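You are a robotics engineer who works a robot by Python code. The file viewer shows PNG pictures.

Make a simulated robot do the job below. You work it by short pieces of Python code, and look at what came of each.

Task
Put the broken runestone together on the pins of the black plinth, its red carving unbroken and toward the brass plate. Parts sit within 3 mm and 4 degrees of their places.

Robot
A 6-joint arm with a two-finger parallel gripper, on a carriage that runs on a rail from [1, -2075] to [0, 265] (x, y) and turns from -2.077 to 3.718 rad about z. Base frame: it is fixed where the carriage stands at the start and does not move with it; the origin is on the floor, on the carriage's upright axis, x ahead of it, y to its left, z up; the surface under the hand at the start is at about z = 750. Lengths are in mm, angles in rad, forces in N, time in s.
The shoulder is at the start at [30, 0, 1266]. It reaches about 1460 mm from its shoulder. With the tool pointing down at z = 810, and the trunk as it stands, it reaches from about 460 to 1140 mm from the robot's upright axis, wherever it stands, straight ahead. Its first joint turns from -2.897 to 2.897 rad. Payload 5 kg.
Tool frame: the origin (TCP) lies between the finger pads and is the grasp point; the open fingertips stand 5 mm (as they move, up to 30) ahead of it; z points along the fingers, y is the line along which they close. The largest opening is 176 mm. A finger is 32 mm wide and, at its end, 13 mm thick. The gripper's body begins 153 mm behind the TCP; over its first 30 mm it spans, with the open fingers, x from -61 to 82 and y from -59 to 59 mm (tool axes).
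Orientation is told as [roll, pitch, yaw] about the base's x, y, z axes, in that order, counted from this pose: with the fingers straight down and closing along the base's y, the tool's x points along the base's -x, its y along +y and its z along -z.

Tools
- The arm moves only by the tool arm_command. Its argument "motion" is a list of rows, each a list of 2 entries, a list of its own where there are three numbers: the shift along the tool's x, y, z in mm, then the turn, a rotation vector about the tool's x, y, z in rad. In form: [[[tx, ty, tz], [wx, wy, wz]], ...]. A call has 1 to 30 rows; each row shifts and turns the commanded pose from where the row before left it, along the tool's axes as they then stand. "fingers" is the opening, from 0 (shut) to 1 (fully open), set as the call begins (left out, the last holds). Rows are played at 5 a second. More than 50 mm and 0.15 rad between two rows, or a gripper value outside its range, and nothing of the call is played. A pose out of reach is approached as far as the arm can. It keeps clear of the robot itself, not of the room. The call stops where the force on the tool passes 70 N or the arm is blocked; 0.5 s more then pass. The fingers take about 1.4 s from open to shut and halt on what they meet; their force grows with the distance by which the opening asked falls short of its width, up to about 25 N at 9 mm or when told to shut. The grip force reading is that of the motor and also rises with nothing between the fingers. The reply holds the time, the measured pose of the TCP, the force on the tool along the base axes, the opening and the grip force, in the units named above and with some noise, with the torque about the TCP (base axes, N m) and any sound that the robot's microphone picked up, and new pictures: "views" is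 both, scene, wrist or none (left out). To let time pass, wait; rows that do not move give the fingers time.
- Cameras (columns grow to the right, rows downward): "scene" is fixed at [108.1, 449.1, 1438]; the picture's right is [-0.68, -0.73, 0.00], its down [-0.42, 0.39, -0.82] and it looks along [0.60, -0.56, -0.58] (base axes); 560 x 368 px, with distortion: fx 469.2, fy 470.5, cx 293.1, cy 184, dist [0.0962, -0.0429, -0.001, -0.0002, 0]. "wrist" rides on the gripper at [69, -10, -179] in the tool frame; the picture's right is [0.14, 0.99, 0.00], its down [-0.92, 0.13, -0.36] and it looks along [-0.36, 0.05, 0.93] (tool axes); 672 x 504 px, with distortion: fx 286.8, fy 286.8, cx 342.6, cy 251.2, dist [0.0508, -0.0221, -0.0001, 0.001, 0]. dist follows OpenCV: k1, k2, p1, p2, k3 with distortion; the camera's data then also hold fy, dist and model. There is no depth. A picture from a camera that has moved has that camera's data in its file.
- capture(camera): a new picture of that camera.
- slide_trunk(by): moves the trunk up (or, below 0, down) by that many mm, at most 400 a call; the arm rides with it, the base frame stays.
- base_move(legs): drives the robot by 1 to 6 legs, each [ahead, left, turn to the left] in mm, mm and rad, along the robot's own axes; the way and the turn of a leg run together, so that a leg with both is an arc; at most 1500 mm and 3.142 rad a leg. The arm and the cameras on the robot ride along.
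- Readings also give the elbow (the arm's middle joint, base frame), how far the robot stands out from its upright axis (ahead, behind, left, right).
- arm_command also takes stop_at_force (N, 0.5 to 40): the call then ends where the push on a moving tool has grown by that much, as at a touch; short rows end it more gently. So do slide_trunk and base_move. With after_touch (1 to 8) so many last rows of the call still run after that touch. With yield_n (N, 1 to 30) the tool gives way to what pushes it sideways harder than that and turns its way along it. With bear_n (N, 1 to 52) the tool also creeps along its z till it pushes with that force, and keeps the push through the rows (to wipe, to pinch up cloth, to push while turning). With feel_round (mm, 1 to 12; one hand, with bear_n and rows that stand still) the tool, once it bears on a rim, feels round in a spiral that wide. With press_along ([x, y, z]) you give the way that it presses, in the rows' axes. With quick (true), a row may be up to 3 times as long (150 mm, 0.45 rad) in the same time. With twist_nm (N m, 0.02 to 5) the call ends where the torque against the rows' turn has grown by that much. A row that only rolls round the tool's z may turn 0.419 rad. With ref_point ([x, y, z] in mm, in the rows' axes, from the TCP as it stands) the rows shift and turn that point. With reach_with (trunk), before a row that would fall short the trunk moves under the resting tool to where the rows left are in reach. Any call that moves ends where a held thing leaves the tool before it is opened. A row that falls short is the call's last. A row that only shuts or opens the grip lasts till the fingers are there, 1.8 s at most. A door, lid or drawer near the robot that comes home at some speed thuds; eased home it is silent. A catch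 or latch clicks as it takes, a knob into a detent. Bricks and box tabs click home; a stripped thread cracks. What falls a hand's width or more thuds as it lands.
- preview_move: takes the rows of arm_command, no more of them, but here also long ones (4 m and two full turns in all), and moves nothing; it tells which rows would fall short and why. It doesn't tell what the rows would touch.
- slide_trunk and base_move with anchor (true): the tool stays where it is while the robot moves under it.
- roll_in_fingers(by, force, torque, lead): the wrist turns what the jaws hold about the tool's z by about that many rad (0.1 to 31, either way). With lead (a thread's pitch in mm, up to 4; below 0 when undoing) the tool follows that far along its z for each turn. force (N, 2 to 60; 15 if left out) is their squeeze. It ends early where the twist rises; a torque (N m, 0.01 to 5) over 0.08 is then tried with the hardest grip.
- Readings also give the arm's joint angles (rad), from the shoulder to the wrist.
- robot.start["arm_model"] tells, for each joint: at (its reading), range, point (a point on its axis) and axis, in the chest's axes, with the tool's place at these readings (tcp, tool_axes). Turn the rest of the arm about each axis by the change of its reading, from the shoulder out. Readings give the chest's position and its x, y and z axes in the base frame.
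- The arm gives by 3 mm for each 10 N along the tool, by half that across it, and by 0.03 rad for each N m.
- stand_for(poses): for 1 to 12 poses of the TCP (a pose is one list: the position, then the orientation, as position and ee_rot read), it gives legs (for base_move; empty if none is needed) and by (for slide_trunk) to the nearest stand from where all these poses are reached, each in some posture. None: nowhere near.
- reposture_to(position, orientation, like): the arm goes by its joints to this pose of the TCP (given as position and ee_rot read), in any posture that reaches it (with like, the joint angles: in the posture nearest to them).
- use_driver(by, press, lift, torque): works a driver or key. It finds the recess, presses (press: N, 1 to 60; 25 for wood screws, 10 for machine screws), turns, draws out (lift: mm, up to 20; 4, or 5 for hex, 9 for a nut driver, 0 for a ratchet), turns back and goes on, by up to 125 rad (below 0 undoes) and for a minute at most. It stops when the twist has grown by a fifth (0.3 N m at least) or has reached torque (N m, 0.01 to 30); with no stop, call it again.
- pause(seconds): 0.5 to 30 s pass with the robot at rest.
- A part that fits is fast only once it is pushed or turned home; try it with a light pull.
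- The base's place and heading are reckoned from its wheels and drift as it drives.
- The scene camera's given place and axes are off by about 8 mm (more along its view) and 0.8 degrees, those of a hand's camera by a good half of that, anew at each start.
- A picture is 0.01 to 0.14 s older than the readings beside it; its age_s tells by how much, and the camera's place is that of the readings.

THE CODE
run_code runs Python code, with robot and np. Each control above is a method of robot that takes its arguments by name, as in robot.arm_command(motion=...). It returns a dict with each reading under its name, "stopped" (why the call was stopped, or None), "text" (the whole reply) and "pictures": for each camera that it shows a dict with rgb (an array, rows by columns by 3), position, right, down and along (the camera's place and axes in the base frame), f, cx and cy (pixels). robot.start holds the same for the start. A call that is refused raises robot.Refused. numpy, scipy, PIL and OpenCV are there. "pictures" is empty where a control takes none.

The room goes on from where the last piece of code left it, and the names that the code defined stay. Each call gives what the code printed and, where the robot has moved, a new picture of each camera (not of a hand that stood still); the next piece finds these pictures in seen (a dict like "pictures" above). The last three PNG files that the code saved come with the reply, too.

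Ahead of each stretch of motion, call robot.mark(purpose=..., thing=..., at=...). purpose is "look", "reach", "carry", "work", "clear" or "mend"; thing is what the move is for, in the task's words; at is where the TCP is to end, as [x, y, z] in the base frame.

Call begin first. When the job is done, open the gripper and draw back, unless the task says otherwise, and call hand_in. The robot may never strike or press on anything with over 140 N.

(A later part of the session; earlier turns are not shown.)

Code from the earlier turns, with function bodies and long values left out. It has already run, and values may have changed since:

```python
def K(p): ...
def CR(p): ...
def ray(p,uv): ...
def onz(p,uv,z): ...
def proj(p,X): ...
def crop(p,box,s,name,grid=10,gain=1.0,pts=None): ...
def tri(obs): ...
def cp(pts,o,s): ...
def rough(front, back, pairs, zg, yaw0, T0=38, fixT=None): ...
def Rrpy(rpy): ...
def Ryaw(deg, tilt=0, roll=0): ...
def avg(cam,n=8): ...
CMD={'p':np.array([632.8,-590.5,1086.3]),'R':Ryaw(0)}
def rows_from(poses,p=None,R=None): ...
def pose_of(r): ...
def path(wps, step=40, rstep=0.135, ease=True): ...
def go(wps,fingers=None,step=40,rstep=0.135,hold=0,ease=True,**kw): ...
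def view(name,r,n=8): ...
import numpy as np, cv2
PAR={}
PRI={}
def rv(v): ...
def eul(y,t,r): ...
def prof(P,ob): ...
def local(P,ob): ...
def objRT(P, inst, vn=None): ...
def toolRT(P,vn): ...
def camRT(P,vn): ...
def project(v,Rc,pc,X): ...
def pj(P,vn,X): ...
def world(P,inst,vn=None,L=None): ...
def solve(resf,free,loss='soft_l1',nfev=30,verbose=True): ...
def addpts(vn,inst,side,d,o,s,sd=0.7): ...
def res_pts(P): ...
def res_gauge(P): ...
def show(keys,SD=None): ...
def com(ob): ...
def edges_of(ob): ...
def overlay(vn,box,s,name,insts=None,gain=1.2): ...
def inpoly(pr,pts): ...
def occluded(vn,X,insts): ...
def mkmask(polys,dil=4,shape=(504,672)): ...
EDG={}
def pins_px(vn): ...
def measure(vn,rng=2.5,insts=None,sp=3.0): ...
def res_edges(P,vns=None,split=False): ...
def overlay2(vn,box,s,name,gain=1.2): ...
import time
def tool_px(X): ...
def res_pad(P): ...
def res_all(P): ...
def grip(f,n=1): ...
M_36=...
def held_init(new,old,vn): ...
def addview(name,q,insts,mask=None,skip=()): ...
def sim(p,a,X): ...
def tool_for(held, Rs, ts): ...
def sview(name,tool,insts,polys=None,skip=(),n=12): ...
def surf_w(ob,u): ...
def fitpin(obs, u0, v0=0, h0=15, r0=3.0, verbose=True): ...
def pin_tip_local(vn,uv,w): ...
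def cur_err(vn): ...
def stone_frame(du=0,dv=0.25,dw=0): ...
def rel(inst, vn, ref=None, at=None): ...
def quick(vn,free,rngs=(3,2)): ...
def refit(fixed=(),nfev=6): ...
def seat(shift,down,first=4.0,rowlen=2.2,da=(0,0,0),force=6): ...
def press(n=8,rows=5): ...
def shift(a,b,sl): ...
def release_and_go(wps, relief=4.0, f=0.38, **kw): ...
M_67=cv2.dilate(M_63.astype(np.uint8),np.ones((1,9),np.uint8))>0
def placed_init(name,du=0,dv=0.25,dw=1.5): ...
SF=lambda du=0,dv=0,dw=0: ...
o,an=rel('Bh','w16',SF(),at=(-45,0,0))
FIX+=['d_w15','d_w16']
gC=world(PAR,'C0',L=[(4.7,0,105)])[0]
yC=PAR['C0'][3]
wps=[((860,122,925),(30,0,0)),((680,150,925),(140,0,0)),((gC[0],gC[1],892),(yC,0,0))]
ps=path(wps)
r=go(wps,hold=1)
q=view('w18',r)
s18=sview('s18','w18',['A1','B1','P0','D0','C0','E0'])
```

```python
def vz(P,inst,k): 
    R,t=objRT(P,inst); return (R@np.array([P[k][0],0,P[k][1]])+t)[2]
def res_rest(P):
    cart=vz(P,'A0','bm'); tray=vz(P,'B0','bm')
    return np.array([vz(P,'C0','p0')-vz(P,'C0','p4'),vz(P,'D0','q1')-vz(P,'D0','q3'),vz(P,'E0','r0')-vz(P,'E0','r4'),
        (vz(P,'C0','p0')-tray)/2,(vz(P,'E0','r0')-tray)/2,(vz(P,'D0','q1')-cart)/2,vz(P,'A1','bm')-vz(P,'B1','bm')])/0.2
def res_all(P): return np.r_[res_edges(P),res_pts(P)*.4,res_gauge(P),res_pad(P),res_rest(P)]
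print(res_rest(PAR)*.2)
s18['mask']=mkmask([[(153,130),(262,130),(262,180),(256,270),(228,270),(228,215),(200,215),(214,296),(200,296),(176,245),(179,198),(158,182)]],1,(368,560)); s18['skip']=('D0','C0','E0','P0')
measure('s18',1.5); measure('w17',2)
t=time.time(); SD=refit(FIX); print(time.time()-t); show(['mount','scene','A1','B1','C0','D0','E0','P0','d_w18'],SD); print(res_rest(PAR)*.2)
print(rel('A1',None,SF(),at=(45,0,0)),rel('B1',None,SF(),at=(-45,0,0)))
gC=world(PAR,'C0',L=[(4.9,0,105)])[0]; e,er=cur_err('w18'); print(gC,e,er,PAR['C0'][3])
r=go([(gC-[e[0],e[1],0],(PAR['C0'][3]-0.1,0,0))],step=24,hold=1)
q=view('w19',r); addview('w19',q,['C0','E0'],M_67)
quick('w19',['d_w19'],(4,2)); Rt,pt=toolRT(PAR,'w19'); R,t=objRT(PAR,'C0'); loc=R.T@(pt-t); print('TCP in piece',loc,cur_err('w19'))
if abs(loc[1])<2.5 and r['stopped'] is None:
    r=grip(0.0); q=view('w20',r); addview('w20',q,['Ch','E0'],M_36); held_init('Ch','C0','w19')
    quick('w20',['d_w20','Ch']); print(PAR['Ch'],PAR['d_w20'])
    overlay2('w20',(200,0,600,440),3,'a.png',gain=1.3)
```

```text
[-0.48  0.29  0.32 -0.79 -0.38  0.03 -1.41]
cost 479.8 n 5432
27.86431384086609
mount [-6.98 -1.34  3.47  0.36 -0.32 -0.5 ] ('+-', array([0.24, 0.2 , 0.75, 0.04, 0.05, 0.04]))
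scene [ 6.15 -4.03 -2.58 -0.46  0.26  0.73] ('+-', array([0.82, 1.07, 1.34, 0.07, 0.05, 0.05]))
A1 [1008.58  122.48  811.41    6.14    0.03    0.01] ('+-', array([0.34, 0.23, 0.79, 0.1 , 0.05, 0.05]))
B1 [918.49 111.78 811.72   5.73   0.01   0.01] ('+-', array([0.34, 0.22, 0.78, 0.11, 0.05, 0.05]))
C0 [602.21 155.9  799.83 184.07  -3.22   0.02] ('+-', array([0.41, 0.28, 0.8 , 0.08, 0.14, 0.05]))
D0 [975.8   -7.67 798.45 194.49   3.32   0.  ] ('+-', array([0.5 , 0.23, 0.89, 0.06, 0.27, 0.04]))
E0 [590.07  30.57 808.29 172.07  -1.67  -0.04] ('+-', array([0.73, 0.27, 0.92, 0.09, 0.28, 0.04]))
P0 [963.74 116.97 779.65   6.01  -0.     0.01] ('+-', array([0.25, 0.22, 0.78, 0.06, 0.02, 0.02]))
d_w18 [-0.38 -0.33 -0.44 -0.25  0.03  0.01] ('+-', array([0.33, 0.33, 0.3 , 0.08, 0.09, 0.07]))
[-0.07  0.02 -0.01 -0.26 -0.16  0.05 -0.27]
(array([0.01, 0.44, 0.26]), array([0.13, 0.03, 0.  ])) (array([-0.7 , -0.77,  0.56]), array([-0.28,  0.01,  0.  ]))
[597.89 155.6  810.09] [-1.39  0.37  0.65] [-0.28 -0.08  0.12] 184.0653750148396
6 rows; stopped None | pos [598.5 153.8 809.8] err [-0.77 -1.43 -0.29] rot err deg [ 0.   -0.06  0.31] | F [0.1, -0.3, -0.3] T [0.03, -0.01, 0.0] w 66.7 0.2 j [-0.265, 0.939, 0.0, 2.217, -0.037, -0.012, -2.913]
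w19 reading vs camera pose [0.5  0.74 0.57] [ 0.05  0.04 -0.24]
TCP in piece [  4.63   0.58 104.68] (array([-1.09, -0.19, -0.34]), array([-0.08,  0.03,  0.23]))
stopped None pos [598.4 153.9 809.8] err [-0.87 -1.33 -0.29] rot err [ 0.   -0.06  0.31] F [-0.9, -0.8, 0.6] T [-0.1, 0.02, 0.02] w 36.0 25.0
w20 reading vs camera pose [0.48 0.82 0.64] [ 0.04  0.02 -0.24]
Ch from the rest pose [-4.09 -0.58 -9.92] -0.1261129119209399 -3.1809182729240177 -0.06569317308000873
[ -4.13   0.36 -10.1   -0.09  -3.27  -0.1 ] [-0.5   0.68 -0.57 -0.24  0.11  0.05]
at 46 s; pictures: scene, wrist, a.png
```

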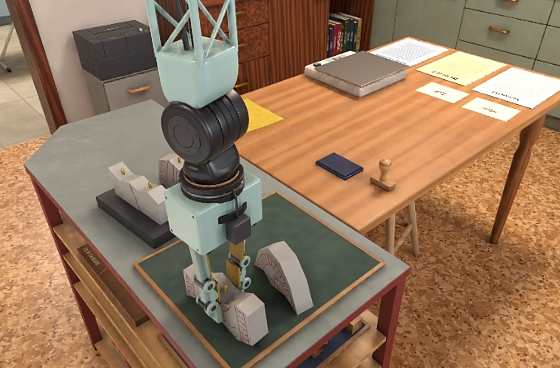

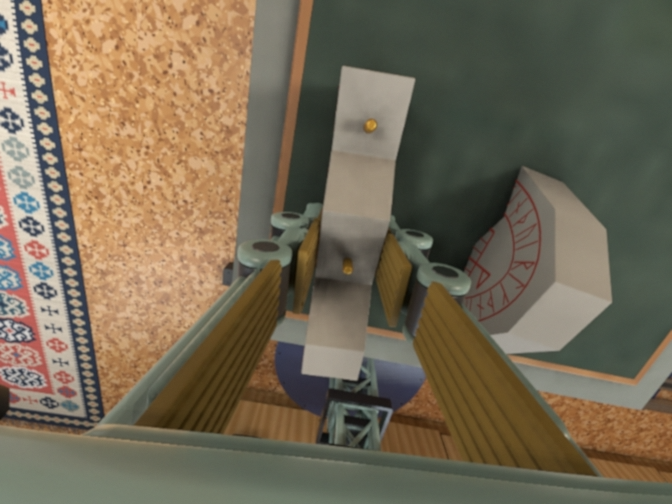

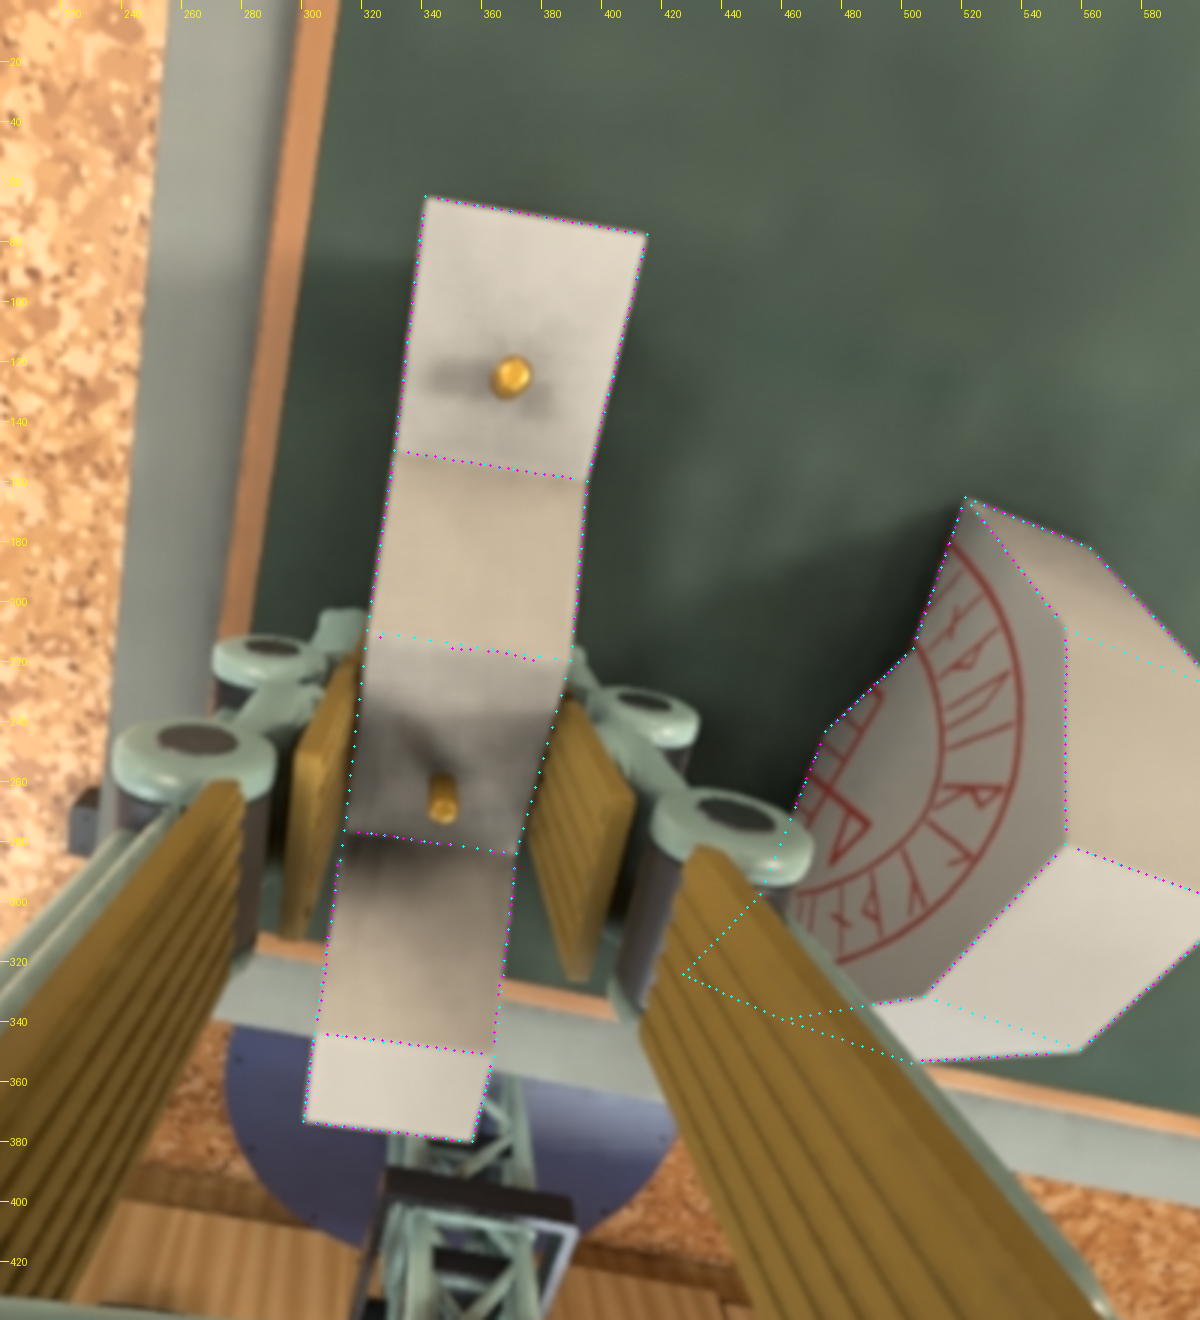

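```python
def frame_on(pins,k=0.75):
    # pins: [(instance, u, w), (instance, u, w)] -> level stone frame lined up on them, drawn a little toward the plinth's own line
    Rs,ts=SF(); D=[Rs.T@(world(PAR,i,L=[(u,0,w)])[0]-ts)-np.array([u,0,w]) for i,u,w in pins]; us=[p[1] for p in pins]
    sl=(D[1][1]-D[0][1])/(us[1]-us[0]); v0=D[0][1]-sl*us[0]; m=np.mean(D,0)
    print('pin offsets',D)
    return Rs@rv([0,0,sl*k]),ts+Rs@np.array([m[0]*k,v0*k,m[2]])
FC=frame_on([('B1',-45.3,80),('A1',62,68)])
pt,at=tool_for('Ch',*FC); print(pt,at)
robot.mark(purpose='carry',thing='ship piece onto the pins of the two foot pieces',at=pt.round().tolist())
CMD['p']=CMD['p']+[-0.5,-0.5,0]
p0=CMD['p'].copy(); y0=CMD['a'][0]; hov=pt+[-0.8,0,23]
r=go([(p0+[0,0,60],(y0,0,0)),(p0+[25,0,125],(y0-14,0,0)),((790,135,960),(90,1,0)),((935,116,955),(16,at[1],0)),(hov+[-3,0,22],(at[0],at[1],0)),(hov,(at[0],at[1],0))],hold=1,rstep=0.142)
q=view('w21',r); addview('w21',q,['Ch','A1','B1','P0','D0'],M_36)
quick('w21',['d_w21'],(4,2)); print(PAR['d_w21'],cur_err('w21'),rel('Ch','w21',FC,at=(8,0,62)))
s21=sview('s21','w21',['Ch','A1','B1','P0','D0'],skip=('D0',))
overlay2('w21',(120,0,520,420),3,'a.png',gain=1.3); overlay2('s21',(85,110,230,255),8,'b.png',gain=1.3)
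```

```text
pin offsets [array([-0.69, -0.78,  0.56]), array([0.05, 0.48, 0.25])]
[968.34 117.28 886.4 ] [ 6.6   3.27 -0.11]
27 rows; stopped None | pos [966.8 115.2 911.1] err [-0.74 -2.08  1.7 ] rot err deg [-0.22 -0.09  0.4 ] | F [0.4, -0.5, -5.1] T [0.0, -0.03, -0.02] w 36.0 24.3 j [-0.124, 1.073, 0.0, 1.262, -0.003, 0.86, 0.003]
w21 reading vs camera pose [-1.85  0.08  0.06] [ 0.02  0.03 -0.07]
[ 1.    0.37 -0.5   0.   -0.08  0.03] (array([-0.67, -1.67,  1.23]), array([-0.21, -0.16,  0.4 ])) (array([-1.56, -1.71, 24.23]), array([ 0.41, -0.13, -0.34]))
at 51 s; pictures: scene, wrist, a.png, b.png
```

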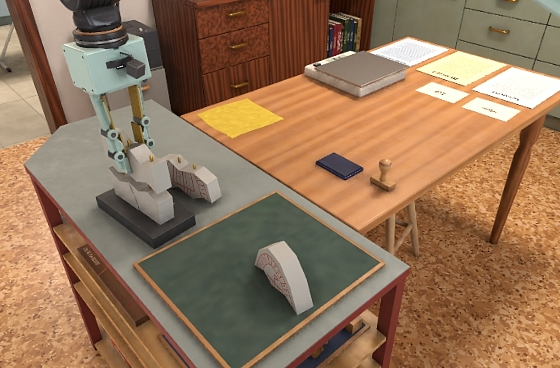

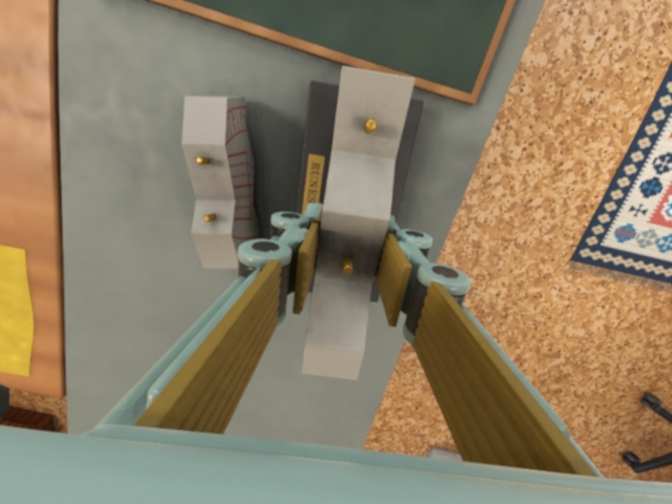

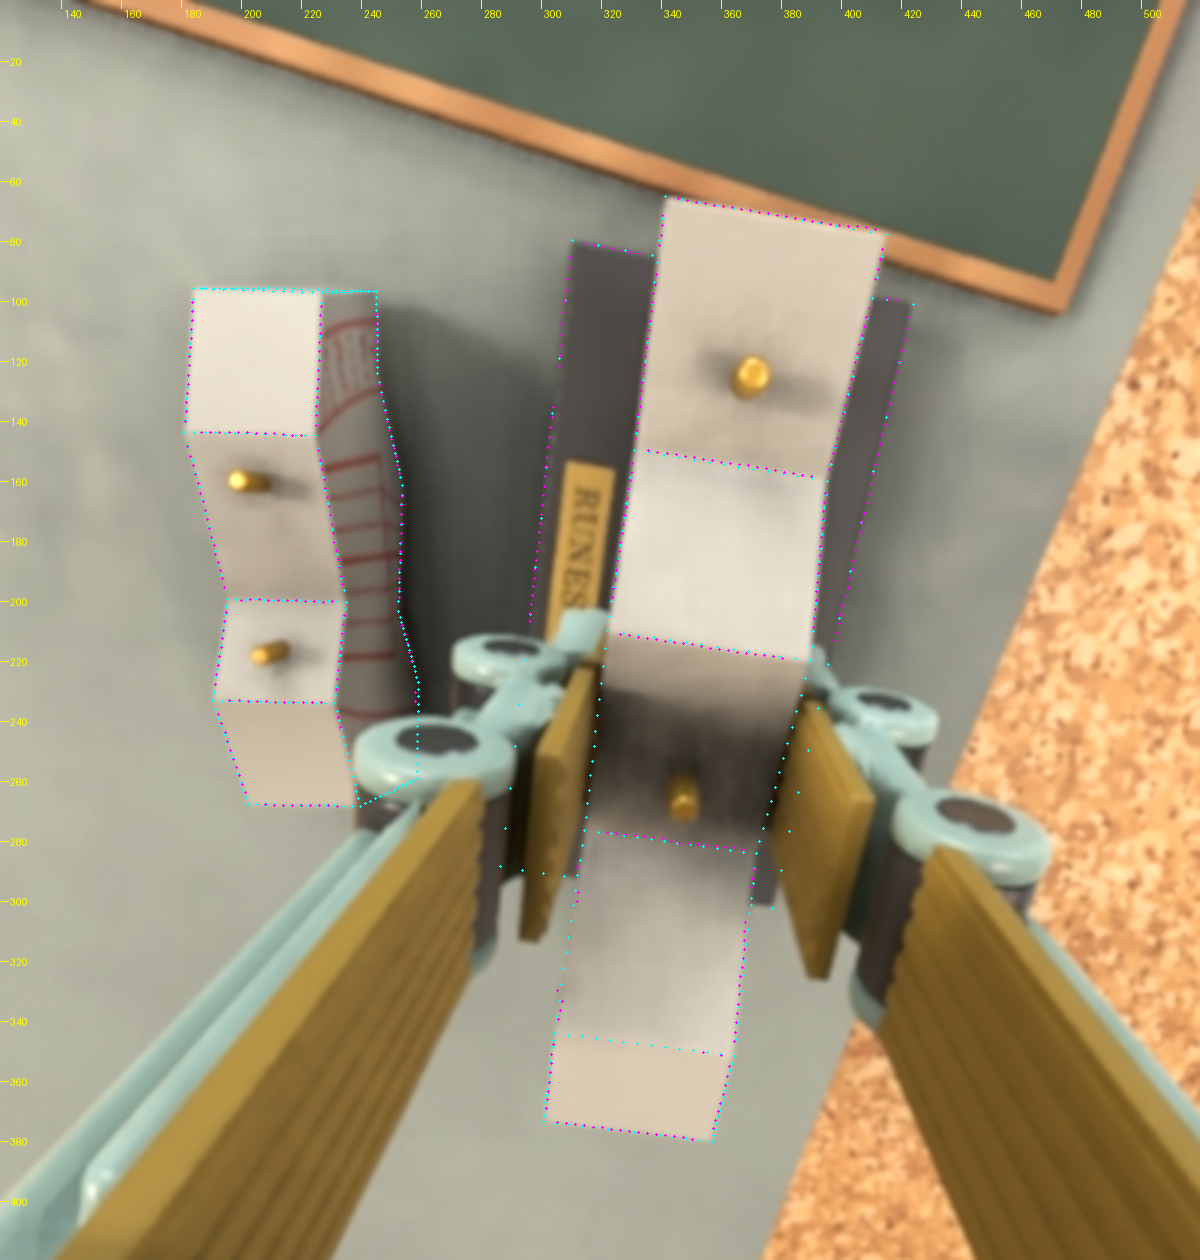

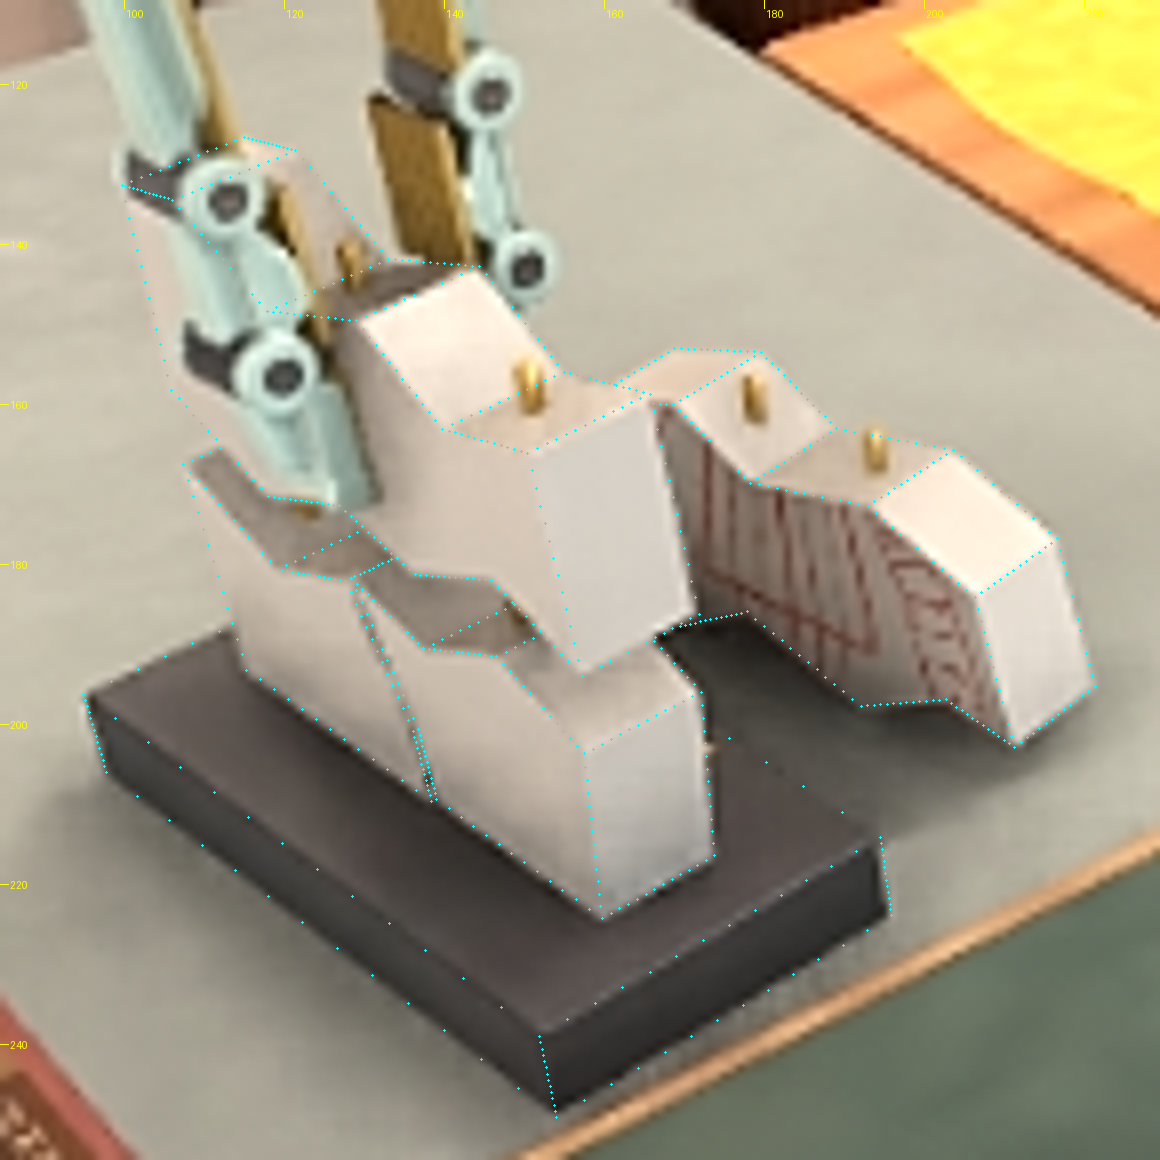

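```python
s21['mask']=mkmask([[(93,100),(152,100),(156,147),(143,147),(133,140),(127,150),(134,173),(124,174),(106,158),(108,140),(98,134)]],1,(368,560)); s21['skip']=('D0','P0')
measure('s21',1.5); SD=refit(FIX,4); show(['Ch','d_w21'],SD)
FC=frame_on([('B1',-45.3,80),('A1',62,68)])
o,an=rel('Ch','w21',FC,at=(8,0,62)); print(o,an)
r=seat((-o[0],-o[1]*.8),o[2]+3.5,first=7,rowlen=2.4,da=(-an[0]*.7,0,0))
q=view('w22',r); addview('w22',q,['Ch','A1','B1','P0','D0'],M_36)
quick('w22',['d_w22']); print(PAR['d_w22'],rel('Ch','w22',FC,at=(8,0,62))); EDG.pop('w22'); FIX+=['d_w22']
s22=sview('s22','w22',['Ch','A1','B1','P0','D0'],skip=('D0',))
overlay2('s22',(85,110,230,255),8,'b.png',gain=1.3)
```

```text
cost 581.2 n 6893
Ch [-4.    0.22 -9.92 -0.07 -2.99 -0.04] ('+-', array([0.35, 0.14, 0.76, 0.05, 0.17, 0.16]))
d_w21 [ 0.89  0.4  -0.5  -0.07 -0.06  0.01] ('+-', array([0.25, 0.22, 0.22, 0.07, 0.08, 0.06]))
pin offsets [array([-0.74, -0.81,  0.48]), array([0.01, 0.42, 0.2 ])]
[-1.52 -1.66 24.11] [ 0.4   0.19 -0.35]
time_s: 54.1
position: [968.8, 119.2, 886.6]
ee_rot: [-0.004, 0.059, 0.115]
wrist_force: [-0.7, -1.7, -2.5]
ft_torque: [-0.11, 0.03, 0.03]
gripper_width: 36.0
gripper_force: 25.1
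joint angles: [-0.127, 1.103, 0.0, 1.25, -0.005, 0.848, 0.016]
elbow: [624.8, 76.6, 1518.3]
joints allow a turn about the tool's z of: [2.967, -2.967]
trunk travel left (down, up): [-233.0, 117.0]
robot x, y, heading: [0.2, 1.2, 0.003]
stands out: [1050.0, 247.0, 495.0, 2305.0]
chest position: [-0.1, -0.1, 1265.8]
chest axes: [[1.0, 0.0, -0.0001], [0.0, 1.0, 0.0], [0.0001, 0.0, 1.0]]
stopped in row 11: the force on the tool changed by as much as was asked; the commanded pose now lies on the row's line, as far along as the tool got
nominal end [968.92 118.76 881.79]
w22 reading vs camera pose [-1.07 -1.89  0.56] [ 0.01  0.05 -0.03]
[ 0.13  0.17  0.3  -0.11  0.04 -0.01] (array([0.2 , 0.87, 0.65]), array([-0.01,  0.48, -0.38]))
at 54 s; pictures: scene, wrist, b.png
```

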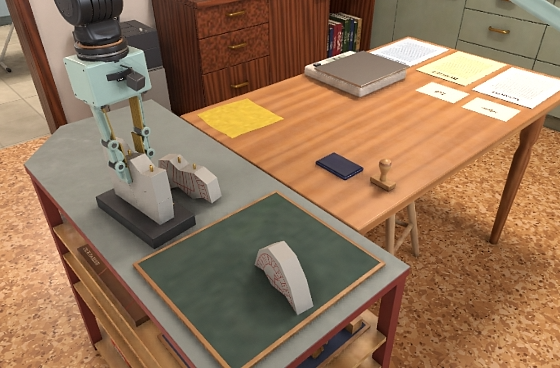

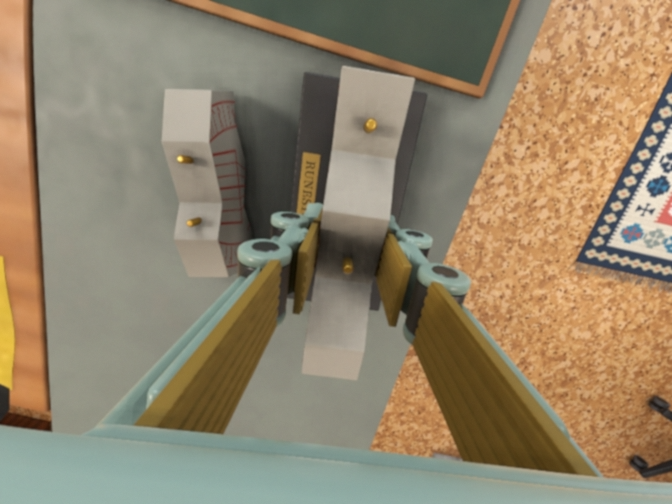

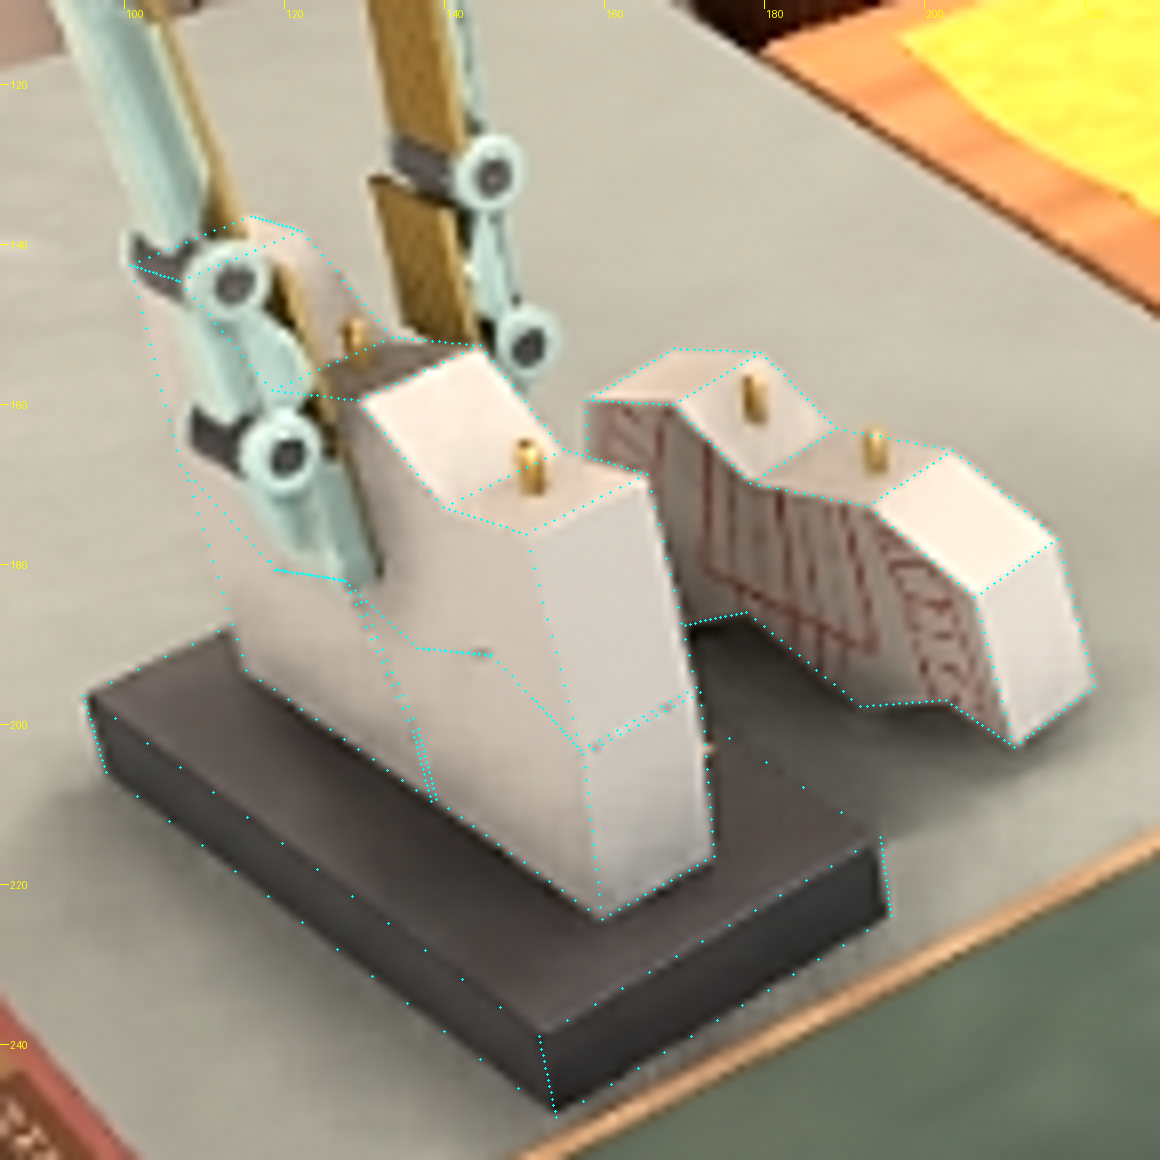

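```python
robot.mark(purpose='work',thing='ship piece, pressed home on the pins',at=[969,118,886])
r=robot.arm_command(motion=[[[0,-0.6,0],[0,0,0]]]+[[[0,0,0],[0,0,0]]]*3,bear_n=12,press_along=(CMD['R'].T@[0,0,-1]).tolist()); print(r['text'])
q=view('w23',r); addview('w23',q,['Ch','A1','B1','P0','D0'],M_36)
quick('w23',['d_w23']); o,an=rel('Ch','w23',FC,at=(8,0,62)); print(o,an); EDG.pop('w23'); FIX+=['d_w23']
if o[2]<1.5:
    Rs,_=SF(); CMD['p']=np.r_[(CMD['p']+Rs@[0,-.6,0])[:2],r['position'][2]-6.0]
    robot.mark(purpose='clear',thing='ship piece',at=[969,118,965])
    r=release_and_go([(CMD['p']+[0,0,88],(CMD['a'][0],0,0))],relief=5,step=36)
    placed_init('C1',-0.1,0.5,2); PRI['C1'][1][4:]=[.3,.1]
    q=view('w24',r); addview('w24',q,['A1','B1','C1','P0','D0'],M_67)
    s24=sview('s24','w24',['A1','B1','C1','P0','D0'],skip=('D0',))
    quick('w24',['d_w24','C1']); print(rel('C1',None,SF()))
    overlay2('w24',(120,40,520,400),3,'a.png',gain=1.3); overlay2('s24',(85,110,230,255),8,'b.png',gain=1.3)
```

```text
time_s: 55.1
position: [968.8, 119.1, 886.5]
ee_rot: [-0.003, 0.057, 0.116]
wrist_force: [-2.3, -2.4, 4.3]
mean force: [-2.22, -2.96, 5.53]
ft_torque: [0.01, -0.01, 0.07]
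gripper_width: 36.0
gripper_force: 24.2
joint angles: [-0.127, 1.103, 0.0, 1.25, -0.003, 0.846, 0.014]
elbow: [624.8, 76.6, 1518.3]
joints allow a turn about the tool's z of: [2.967, -2.967]
trunk travel left (down, up): [-233.0, 117.0]
robot x, y, heading: [0.2, 1.2, 0.003]
stands out: [1049.0, 247.0, 495.0, 2305.0]
chest position: [-0.5, -0.3, 1265.9]
chest axes: [[1.0, 0.0, 0.0003], [0.0, 1.0, 0.0001], [-0.0003, -0.0001, 1.0]]
w23 reading vs camera pose [-1.12 -2.03  0.53] [ 0.01  0.11 -0.05]
[0.15 0.8  0.61] [ 0.03  0.4  -0.32]
8 rows; stopped None | pos [970.3 119.1 969.9] err [1.32 0.94 1.4 ] rot err deg [ 0.18 -0.09  0.26] | F [0.5, -0.7, -0.5] w 67.1 j [-0.124, 0.99, 0.0, 1.318, 0.003, 0.833, 0.007]
w24 reading vs camera pose [-0.3  -1.13  0.79] [ 0.07 -0.08 -0.08]
(array([-0.7 ,  0.19,  1.82]), array([ 0.41,  0.55, -0.  ]))
at 57 s; pictures: scene, wrist, a.png, b.png
```

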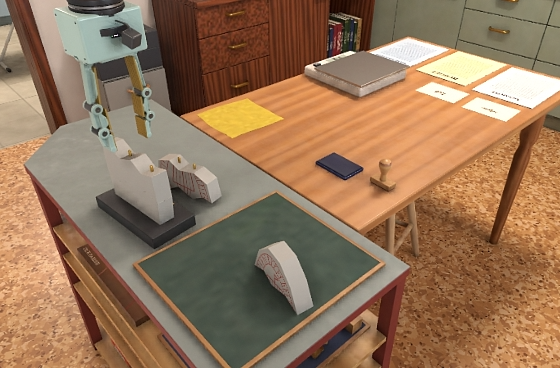

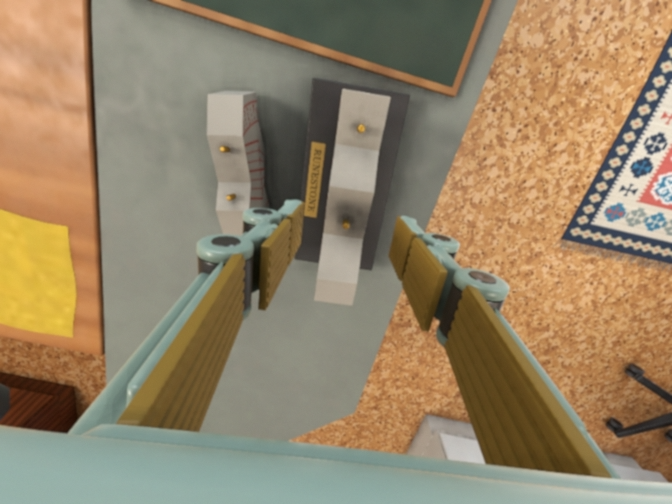

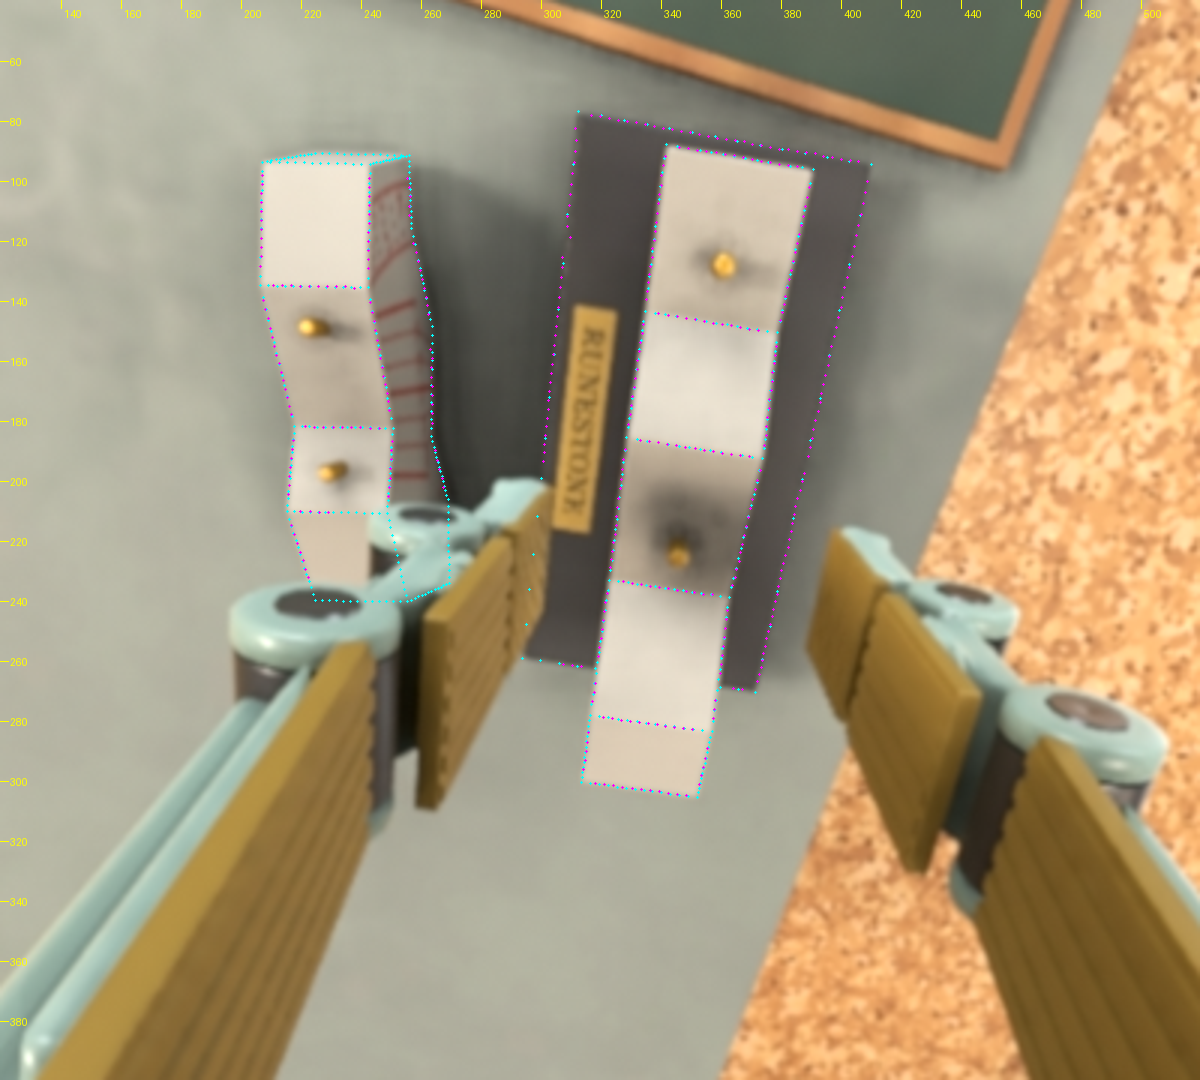

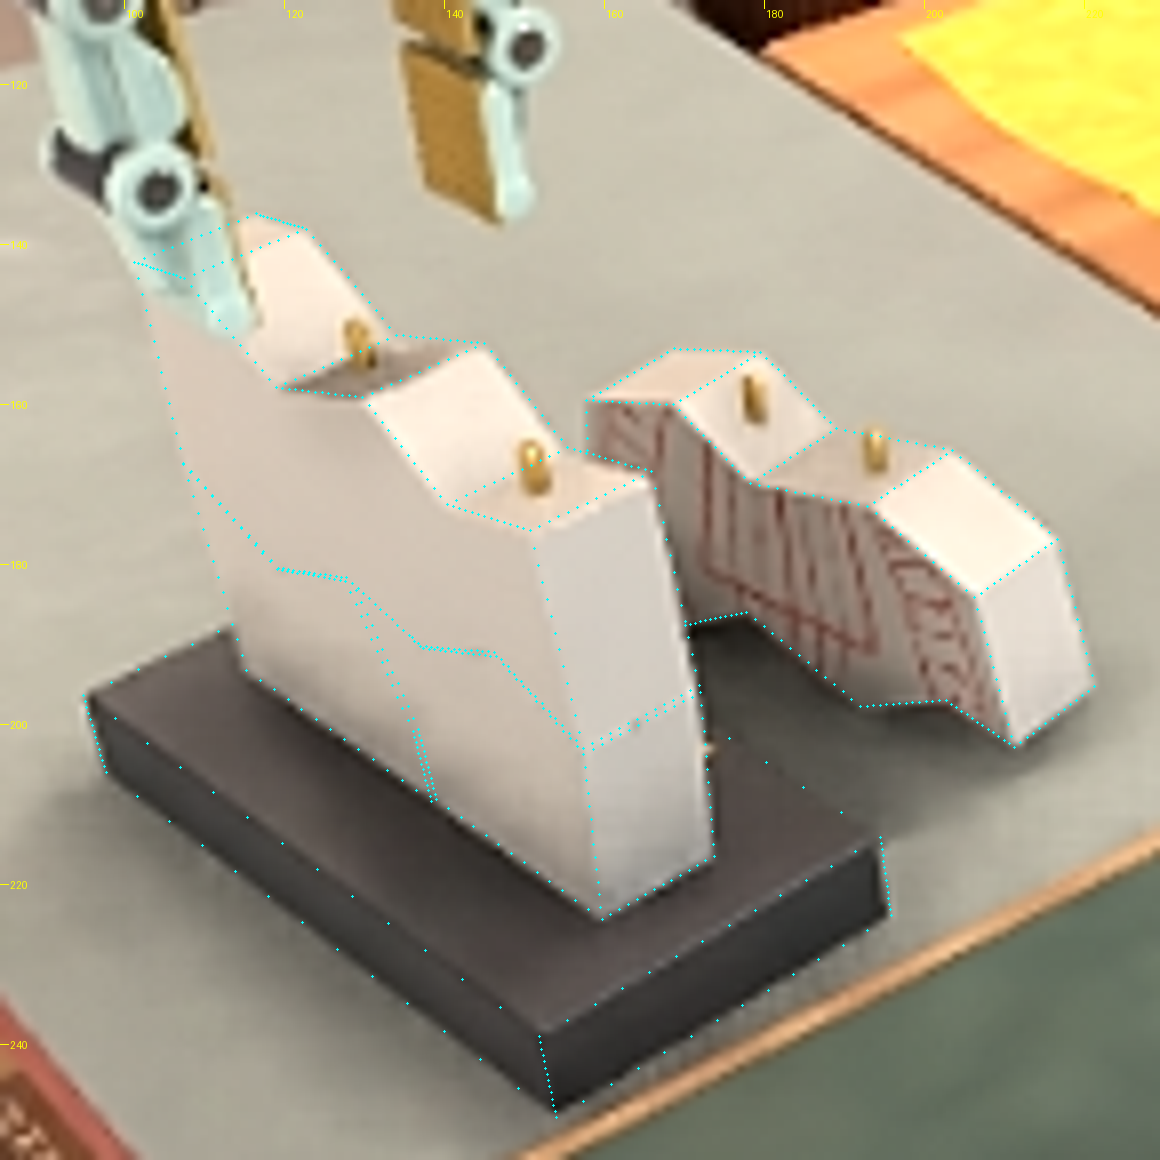

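```python
CMD['p']=CMD['p']+[0.7,0.3,1.0]
gD=world(PAR,'D0',L=[(com('D')[0][0],0,173)])[0]; yD=PAR['D0'][3]-360; print(gD,yD,com('D'))
robot.mark(purpose='reach',thing='sail piece of the runestone',at=gD.round().tolist())
r=go([((974,70,975),(-38,0,0)),((981,-2,945),(-120,0,0)),((gD[0],gD[1],888),(yD,0,0))],hold=1,rstep=0.142)
q=view('w25',r); addview('w25',q,['A1','B1','C1','P0','D0'],M_67)
quick('w25',['d_w25'],(4,2)); print(PAR['d_w25'],cur_err('w25'))
overlay2('w25',(0,0,672,504),2,'a.png',gain=1.3); crop(q,(0,0,330,330),4,'b.png',gain=1.4,grid=0)
```

```text
[980.72  -6.45 807.03] -165.50999352278384 (array([ -5.7 ,   0.  , 159.02]), np.float64(10657.59854135184))
24 rows; stopped None | pos [980.4  -5.2 889. ] err [-0.32  1.25  1.  ] rot err deg [ 0.06 -0.22 -0.02] | F [-0.4, 0.3, -1.3] T [-0.01, -0.04, 0.01] w 67.1 0.1 j [0.007, 1.079, 0.0, 1.307, 0.002, 0.752, 2.882]
w25 reading vs camera pose [ 0.07 -0.63  0.35] [-0.02  0.01  0.  ]
[-1.02 -0.14  2.05  0.05  0.19 -0.07] (array([-1.31,  0.8 ,  3.23]), array([ 0.1 , -0.03, -0.09]))
at 62 s; pictures: scene, wrist, a.png, b.png
```

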